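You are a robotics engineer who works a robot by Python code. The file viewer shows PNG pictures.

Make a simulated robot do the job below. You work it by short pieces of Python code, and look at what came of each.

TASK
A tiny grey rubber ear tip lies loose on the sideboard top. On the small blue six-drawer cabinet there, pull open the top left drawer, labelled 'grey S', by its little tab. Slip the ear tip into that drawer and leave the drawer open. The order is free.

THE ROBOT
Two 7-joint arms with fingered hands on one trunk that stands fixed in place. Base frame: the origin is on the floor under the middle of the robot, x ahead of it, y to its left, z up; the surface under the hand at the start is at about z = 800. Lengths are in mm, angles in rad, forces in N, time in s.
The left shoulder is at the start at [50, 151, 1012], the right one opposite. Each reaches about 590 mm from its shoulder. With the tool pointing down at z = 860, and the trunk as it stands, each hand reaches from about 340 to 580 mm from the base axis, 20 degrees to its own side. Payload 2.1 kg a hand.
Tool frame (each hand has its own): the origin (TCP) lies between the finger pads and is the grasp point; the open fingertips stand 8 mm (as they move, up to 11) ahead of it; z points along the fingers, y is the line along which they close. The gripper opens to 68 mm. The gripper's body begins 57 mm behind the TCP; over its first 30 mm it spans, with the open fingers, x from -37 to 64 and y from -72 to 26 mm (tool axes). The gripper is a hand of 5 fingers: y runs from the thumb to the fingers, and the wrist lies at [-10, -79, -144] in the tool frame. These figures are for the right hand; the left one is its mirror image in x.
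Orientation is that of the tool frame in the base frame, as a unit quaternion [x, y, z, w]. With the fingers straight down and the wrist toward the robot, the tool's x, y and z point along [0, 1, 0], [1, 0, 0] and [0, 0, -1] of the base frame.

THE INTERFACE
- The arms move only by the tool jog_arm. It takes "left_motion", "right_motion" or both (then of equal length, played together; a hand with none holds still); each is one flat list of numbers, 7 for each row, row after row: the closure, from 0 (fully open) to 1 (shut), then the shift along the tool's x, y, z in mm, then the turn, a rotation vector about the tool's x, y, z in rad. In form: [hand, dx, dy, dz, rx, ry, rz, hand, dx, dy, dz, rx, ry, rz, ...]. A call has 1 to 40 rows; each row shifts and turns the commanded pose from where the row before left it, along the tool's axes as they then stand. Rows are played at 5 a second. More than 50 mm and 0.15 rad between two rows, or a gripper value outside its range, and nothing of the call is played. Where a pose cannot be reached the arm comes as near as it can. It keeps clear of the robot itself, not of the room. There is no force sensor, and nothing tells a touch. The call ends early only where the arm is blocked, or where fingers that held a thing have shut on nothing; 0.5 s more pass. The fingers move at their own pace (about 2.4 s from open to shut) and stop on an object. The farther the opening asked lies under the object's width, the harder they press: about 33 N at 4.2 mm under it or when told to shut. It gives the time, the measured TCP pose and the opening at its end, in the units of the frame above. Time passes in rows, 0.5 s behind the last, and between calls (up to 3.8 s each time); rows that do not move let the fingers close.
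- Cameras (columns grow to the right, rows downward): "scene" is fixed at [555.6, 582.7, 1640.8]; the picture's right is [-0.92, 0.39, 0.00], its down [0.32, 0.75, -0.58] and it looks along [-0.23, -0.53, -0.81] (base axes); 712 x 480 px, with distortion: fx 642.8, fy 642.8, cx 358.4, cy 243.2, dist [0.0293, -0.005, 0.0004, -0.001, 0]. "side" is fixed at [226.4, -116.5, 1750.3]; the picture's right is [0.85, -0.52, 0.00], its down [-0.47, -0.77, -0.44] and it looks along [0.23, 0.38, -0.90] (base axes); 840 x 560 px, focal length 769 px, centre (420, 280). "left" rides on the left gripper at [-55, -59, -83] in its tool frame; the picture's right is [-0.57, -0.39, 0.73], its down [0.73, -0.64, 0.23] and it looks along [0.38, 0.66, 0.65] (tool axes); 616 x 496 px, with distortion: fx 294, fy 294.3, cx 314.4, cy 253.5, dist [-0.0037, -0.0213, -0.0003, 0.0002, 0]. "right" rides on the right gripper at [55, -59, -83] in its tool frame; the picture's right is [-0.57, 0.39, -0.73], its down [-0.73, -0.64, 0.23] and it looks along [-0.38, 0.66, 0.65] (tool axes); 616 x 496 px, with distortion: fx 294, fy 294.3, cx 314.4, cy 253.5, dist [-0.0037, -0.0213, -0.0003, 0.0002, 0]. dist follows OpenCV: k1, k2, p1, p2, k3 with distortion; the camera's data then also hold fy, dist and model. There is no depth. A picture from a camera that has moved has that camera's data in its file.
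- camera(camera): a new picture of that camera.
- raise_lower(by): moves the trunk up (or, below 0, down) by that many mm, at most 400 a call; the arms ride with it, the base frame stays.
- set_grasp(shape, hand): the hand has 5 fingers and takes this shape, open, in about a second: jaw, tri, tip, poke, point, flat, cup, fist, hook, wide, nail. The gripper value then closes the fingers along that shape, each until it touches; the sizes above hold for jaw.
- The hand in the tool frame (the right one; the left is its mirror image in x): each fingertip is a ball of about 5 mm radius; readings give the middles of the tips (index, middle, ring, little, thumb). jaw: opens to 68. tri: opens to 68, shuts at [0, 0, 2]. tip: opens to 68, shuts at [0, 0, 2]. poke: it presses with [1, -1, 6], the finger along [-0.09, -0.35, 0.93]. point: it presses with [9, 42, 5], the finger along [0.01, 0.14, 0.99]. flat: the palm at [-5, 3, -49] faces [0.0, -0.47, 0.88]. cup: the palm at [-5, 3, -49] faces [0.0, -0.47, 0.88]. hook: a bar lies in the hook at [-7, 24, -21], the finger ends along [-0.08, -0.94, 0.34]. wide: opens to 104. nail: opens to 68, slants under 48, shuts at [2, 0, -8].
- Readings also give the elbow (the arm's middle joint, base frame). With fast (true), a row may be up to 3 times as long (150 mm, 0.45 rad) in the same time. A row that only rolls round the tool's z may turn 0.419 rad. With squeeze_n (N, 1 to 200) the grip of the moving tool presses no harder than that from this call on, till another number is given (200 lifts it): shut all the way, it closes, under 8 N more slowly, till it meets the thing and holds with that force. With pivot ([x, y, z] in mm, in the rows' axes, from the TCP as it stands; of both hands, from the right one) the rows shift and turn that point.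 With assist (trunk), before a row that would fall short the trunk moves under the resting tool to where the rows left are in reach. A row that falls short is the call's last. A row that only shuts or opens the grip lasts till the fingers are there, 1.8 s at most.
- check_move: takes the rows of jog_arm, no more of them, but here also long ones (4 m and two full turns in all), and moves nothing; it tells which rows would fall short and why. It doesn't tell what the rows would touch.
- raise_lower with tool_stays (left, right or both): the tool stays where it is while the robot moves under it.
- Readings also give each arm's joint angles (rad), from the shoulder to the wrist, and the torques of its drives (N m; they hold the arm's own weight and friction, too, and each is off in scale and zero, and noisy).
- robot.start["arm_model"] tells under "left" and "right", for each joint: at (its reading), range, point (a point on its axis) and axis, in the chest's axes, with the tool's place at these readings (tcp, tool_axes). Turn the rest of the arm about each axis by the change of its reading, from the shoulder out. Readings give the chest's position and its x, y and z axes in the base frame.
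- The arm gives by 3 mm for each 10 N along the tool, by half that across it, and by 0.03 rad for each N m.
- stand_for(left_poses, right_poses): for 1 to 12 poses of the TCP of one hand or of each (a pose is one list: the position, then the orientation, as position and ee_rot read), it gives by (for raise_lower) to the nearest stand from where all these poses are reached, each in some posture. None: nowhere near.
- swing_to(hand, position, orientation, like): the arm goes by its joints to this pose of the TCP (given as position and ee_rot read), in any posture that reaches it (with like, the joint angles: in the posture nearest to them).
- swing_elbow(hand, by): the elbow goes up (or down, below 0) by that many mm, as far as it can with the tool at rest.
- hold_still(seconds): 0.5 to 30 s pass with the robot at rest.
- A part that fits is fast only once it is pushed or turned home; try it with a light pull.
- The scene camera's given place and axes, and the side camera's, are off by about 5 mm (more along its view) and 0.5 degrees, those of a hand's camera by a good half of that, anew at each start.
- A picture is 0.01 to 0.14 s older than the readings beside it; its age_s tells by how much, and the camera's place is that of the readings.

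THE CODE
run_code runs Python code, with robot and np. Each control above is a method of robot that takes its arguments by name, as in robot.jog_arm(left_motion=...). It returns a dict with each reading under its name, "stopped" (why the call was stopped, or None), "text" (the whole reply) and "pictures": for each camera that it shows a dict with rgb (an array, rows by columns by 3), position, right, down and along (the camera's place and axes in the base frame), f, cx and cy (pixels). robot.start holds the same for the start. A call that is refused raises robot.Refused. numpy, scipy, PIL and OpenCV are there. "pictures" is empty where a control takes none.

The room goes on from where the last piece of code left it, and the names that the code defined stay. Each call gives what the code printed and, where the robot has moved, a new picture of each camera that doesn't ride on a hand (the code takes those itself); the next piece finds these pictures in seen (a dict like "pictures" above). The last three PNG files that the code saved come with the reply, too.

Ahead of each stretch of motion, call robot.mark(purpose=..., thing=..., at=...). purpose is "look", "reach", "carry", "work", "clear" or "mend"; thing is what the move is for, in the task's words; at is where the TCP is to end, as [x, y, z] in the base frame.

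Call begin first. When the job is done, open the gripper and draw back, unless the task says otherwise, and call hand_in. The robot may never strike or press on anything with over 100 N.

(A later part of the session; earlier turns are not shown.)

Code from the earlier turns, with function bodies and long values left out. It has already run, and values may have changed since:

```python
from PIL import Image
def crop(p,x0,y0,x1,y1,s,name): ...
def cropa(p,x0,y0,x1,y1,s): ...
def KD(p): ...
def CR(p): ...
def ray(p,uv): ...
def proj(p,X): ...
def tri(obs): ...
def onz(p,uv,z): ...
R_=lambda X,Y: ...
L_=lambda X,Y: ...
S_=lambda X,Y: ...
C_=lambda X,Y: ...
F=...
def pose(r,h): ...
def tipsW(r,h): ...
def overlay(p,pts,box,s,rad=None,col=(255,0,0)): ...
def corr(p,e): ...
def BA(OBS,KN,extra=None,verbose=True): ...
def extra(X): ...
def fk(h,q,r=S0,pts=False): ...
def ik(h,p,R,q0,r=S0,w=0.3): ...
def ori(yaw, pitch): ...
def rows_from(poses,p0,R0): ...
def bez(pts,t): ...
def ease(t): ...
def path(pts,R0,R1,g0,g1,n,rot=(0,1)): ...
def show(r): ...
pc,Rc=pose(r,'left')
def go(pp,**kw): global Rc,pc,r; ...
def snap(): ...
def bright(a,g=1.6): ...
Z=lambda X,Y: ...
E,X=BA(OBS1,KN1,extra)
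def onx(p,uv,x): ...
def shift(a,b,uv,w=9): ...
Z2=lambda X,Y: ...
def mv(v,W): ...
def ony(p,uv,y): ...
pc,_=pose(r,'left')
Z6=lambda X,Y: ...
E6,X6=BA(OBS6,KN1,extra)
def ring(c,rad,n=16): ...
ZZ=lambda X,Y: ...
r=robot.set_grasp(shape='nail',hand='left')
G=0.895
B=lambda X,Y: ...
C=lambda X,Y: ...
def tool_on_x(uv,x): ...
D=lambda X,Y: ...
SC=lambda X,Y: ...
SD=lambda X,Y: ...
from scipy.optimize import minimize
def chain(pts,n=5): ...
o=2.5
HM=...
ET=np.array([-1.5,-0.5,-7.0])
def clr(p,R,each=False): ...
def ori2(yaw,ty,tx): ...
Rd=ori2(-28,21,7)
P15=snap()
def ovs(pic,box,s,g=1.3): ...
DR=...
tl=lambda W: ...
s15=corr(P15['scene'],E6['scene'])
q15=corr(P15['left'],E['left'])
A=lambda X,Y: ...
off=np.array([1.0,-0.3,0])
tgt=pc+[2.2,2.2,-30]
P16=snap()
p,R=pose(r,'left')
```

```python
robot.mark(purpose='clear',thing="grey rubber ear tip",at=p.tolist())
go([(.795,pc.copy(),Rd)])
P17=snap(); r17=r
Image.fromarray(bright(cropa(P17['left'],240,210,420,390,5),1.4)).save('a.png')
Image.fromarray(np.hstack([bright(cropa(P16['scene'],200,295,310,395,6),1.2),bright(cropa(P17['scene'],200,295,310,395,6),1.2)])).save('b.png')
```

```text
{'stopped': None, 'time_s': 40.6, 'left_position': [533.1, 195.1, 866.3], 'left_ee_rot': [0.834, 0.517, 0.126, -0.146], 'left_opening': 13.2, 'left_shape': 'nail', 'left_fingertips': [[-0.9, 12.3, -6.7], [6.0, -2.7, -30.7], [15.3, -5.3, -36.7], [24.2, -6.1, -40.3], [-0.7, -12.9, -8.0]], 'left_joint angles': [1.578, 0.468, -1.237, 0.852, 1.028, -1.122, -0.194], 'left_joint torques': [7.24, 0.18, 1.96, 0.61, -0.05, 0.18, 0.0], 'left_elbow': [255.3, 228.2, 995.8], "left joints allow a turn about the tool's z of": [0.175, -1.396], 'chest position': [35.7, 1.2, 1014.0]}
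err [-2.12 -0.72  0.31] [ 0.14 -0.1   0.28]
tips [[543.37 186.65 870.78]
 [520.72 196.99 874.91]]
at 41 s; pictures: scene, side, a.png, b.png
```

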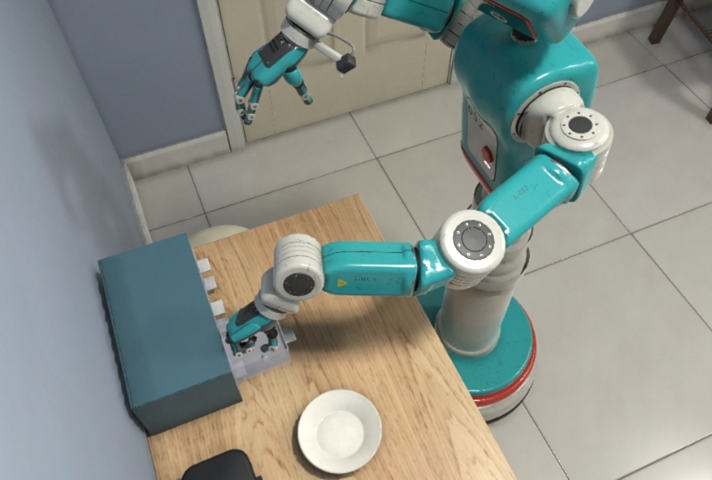

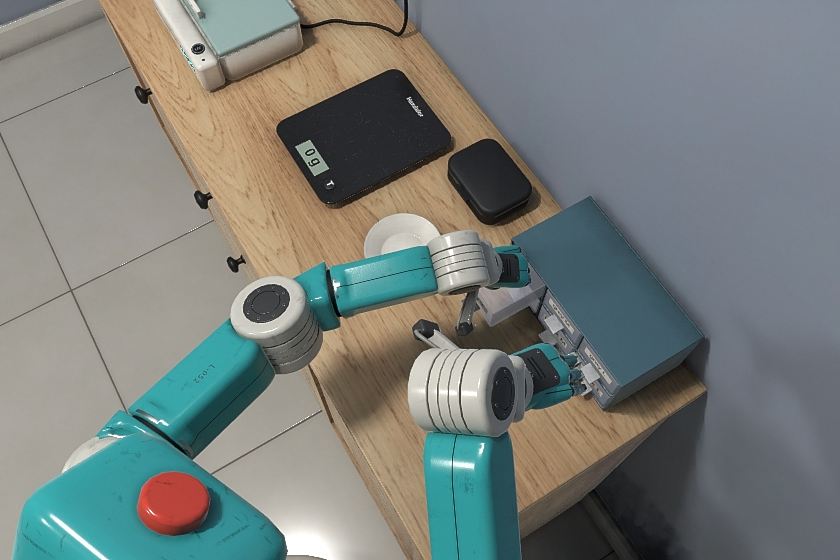

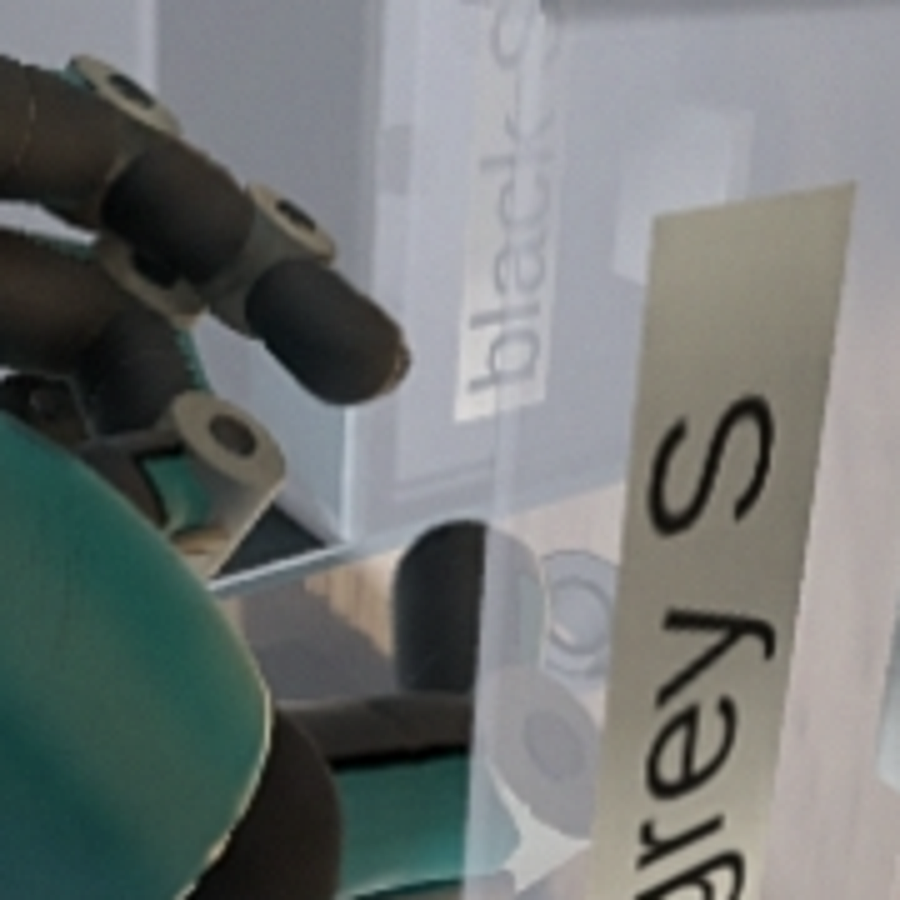

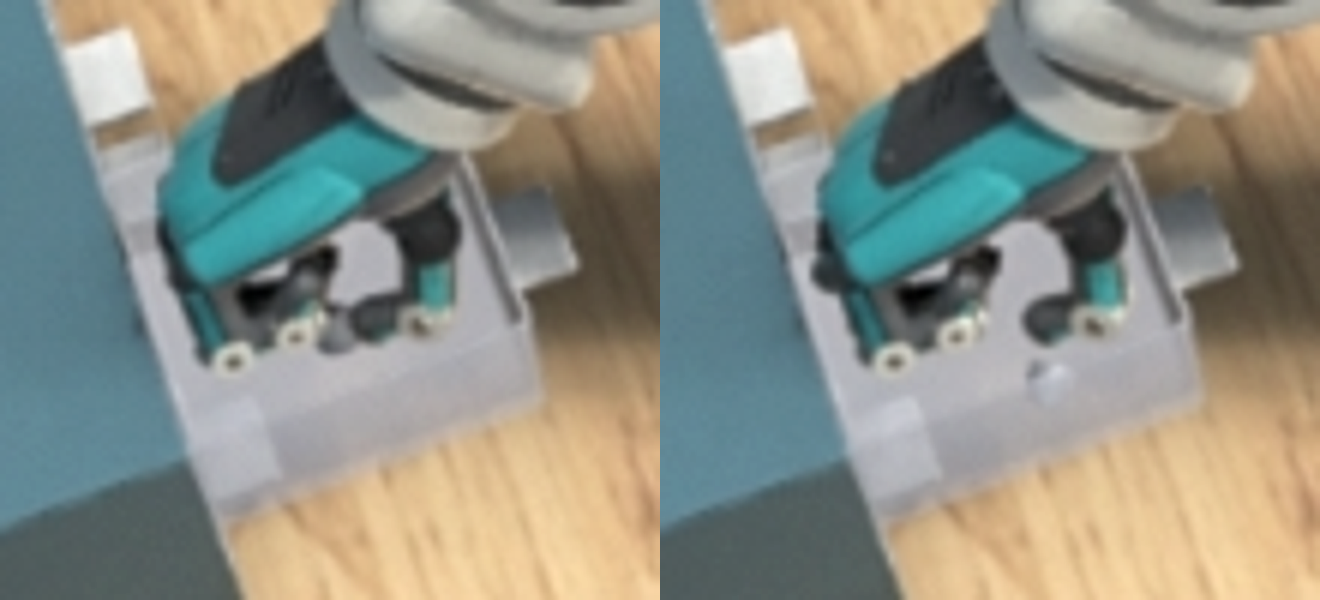

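```python
end=np.array([420,235,975.])
pp=path([pc,pc+[0,0,60],pc+[0,-2,100],[490,205,975],end],Rc,Rd,.795,.795,14)
pp=[(.795 if a[2]<925 else 0.0,a,b) for g,a,b in pp]
e0=p-pc
for g,a,b in pp: print(g,a,round(clr(a+e0-off,b),1))
ck=robot.check_move(left_motion=rows_from(pp,pc,Rc))['text']; print(ck)
assert ck.startswith('every row') and min(clr(a+e0-off,b) for g,a,b in pp)>2.5
robot.mark(purpose='clear',thing="drawer 'grey S'",at=end.tolist())
go(pp,squeeze_n=200)
P18=snap()
Image.fromarray(np.hstack([cropa(P18['scene'],200,290,310,400,6),cropa(P18['side'],450,225,560,335,6)])).save('b.png')
Image.fromarray(bright(cropa(P18['right'],0,20,300,280,4),1.3)).save('c.png')
Image.fromarray(bright(cropa(P18['left'],0,0,616,496,2),1.2)).save('a.png')
```

```text
0.795 [535.22 195.81 873.46] 4.9
0.795 [535.13 195.77 884.76] 7.7
0.795 [534.68 195.75 898.54] 15.1
0.795 [533.34 195.88 913.41] 25.2
0.0 [530.38 196.4  928.05] 38.1
0.0 [525.04 197.61 941.36] 52.1
0.0 [516.71 199.81 952.56] 62.0
0.0 [505.22 203.21 961.25] 69.1
0.0 [490.89 207.82 967.42] 74.0
0.0 [474.61 213.47 971.37] 79.0
0.0 [457.7  219.73 973.57] 84.8
0.0 [441.82 225.94 974.59] 91.7
0.0 [428.71 231.32 974.94] 97.8
0.0 [420. 235. 975.] 102.5
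every row is in reach
left fingertips at the last pose, as now bent (base frame): [[428.0, 226.0, 979.0], [416.0, 229.0, 1005.0], [418.0, 236.0, 1015.0], [421.0, 242.0, 1021.0], [405.0, 236.0, 983.0]]
{'stopped': None, 'time_s': 44.6, 'left_position': [417.7, 234.9, 974.9], 'left_ee_rot': [0.834, 0.516, 0.126, -0.146], 'left_opening': 66.9, 'left_shape': 'nail', 'left_fingertips': [[-1.2, 38.8, 0.0], [6.0, -2.7, -30.7], [16.1, -4.9, -35.6], [24.2, -6.1, -40.3], [0.7, -39.5, -1.2]], 'left_joint angles': [1.765, 0.998, -1.148, 1.703, 1.229, -1.566, 0.047], 'left_joint torques': [5.39, -0.49, 2.57, -0.05, -0.13, 0.16, -0.02], 'left_elbow': [187.0, 322.7, 1030.0], "left joints allow a turn about the tool's z of": [1.396, -2.618], 'chest position': [35.3, 1.9, 1013.6]}
err [-2.3 -0.1 -0.1] [ 0.15 -0.08  0.18]
tips [[452.03 217.45 970.06]
 [382.45 251.79 980.75]]
at 45 s; pictures: scene, side, b.png, c.png, a.png
```

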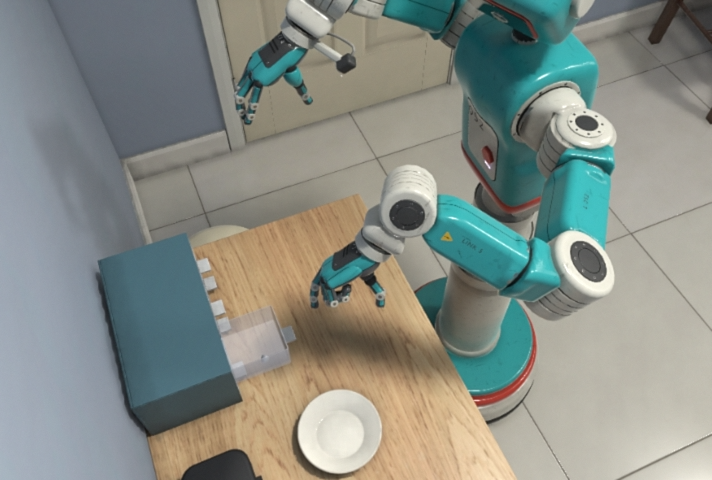

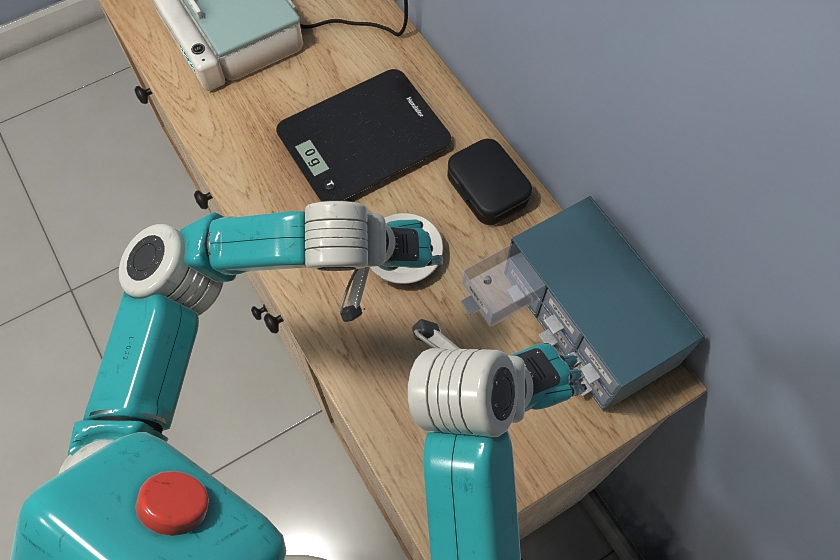

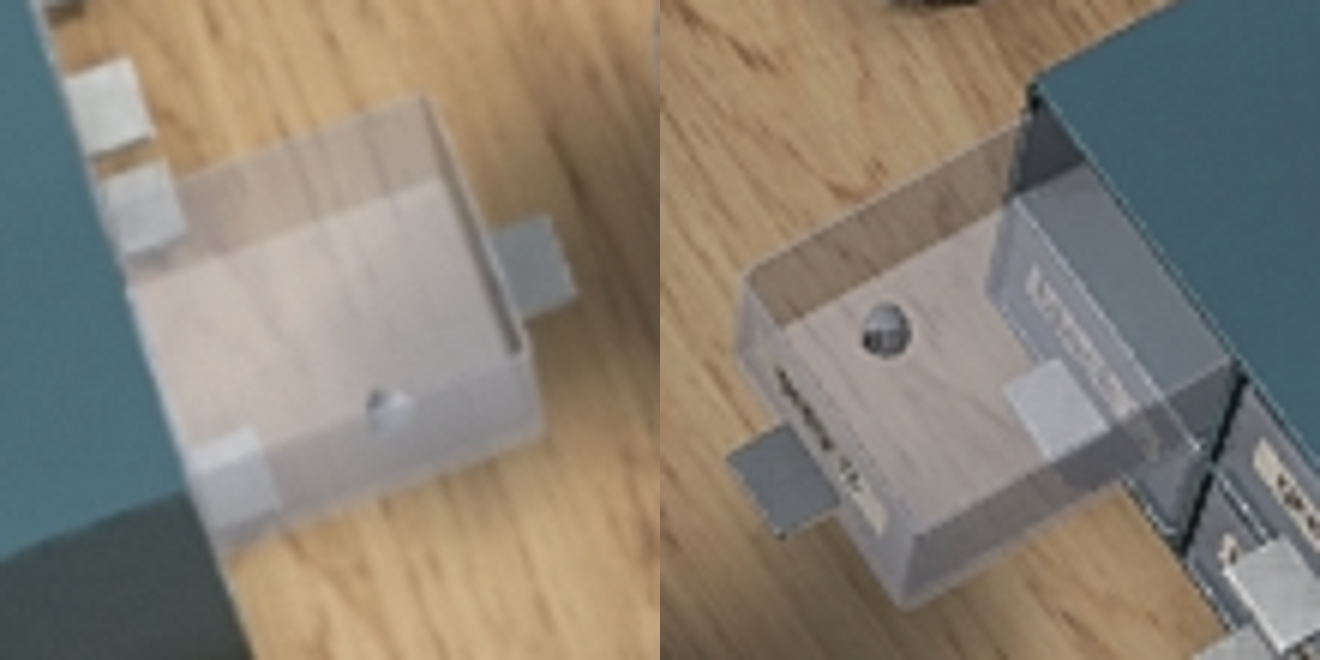

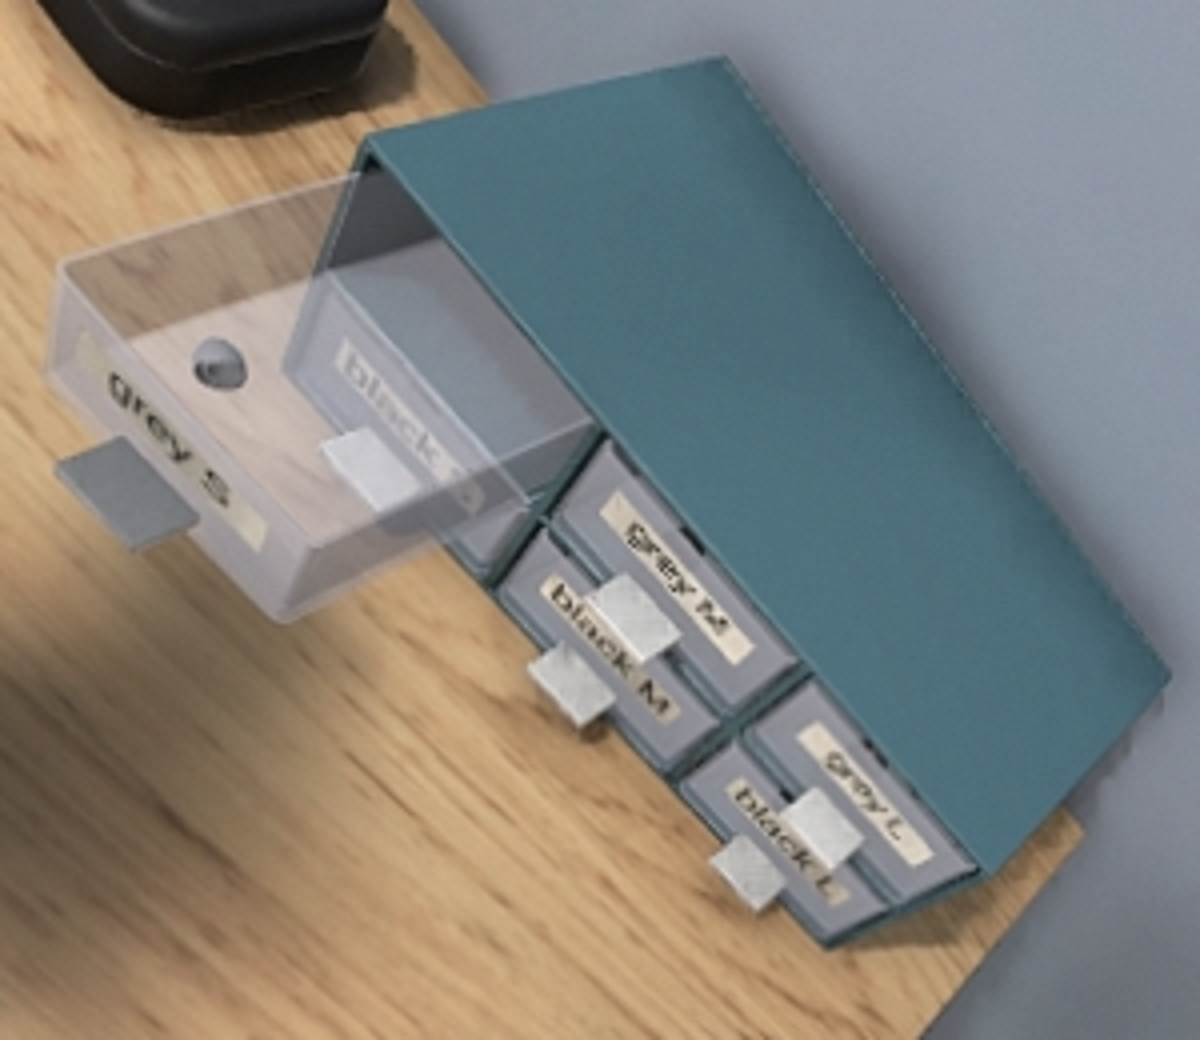

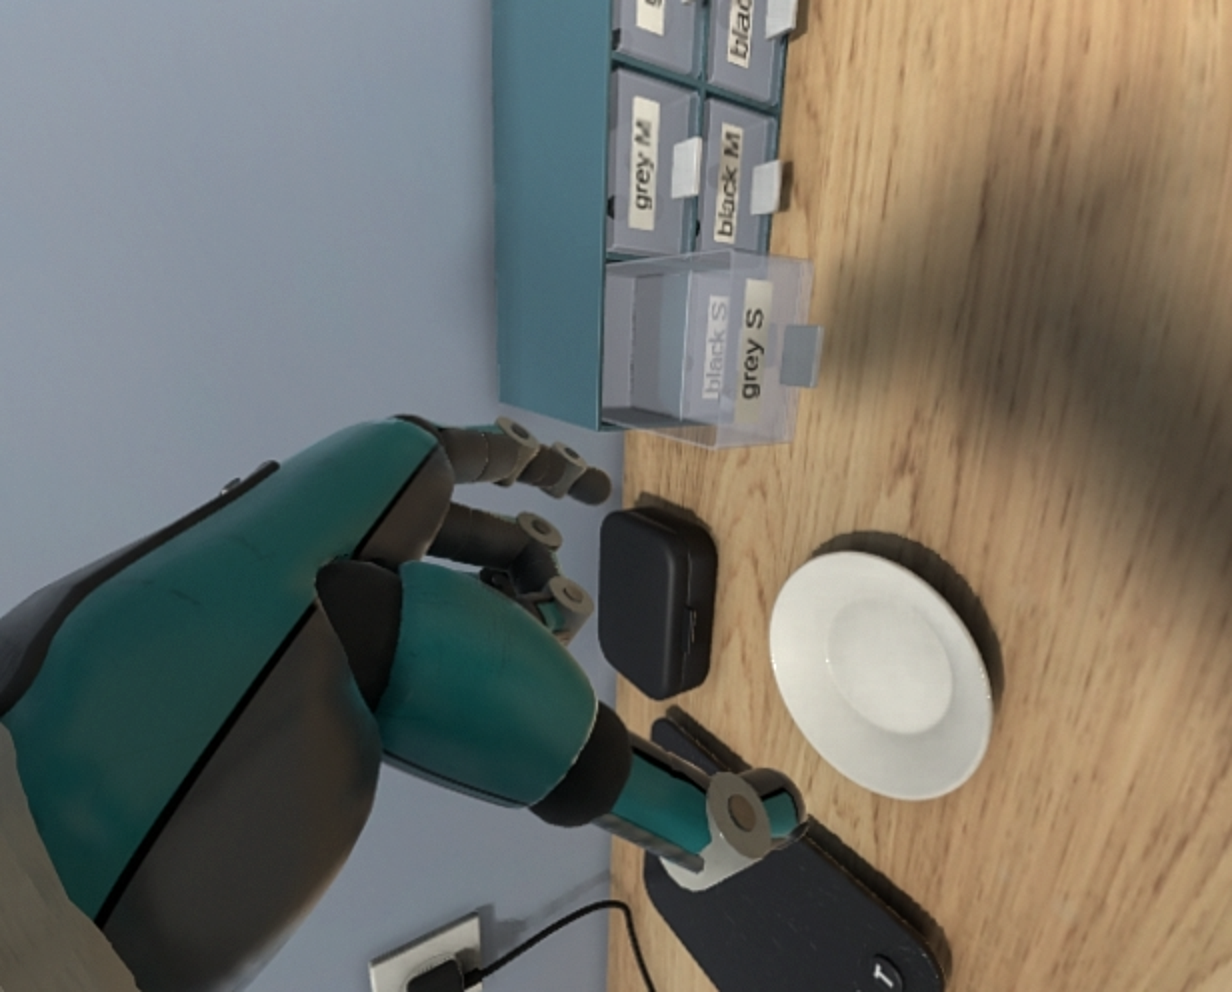

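```python
sc,sd,rt=[corr(P18[c],E6[c]) for c in('scene','side','right')]
print(tri([(sc,(200+388/6,290+411/6)),(sd,(450+226/6,225+330/6)),(rt,(220/4,20+364/4))]))
```

```text
(array([524.2 , 205.87, 861.79]), [[0.2, 0.1], [0.3, 0.2], [-0.1, -0.3]])
at 45 s; pictures: none, as the robot has not moved
```

Request:
hand_in()

```text
Handed in.
```

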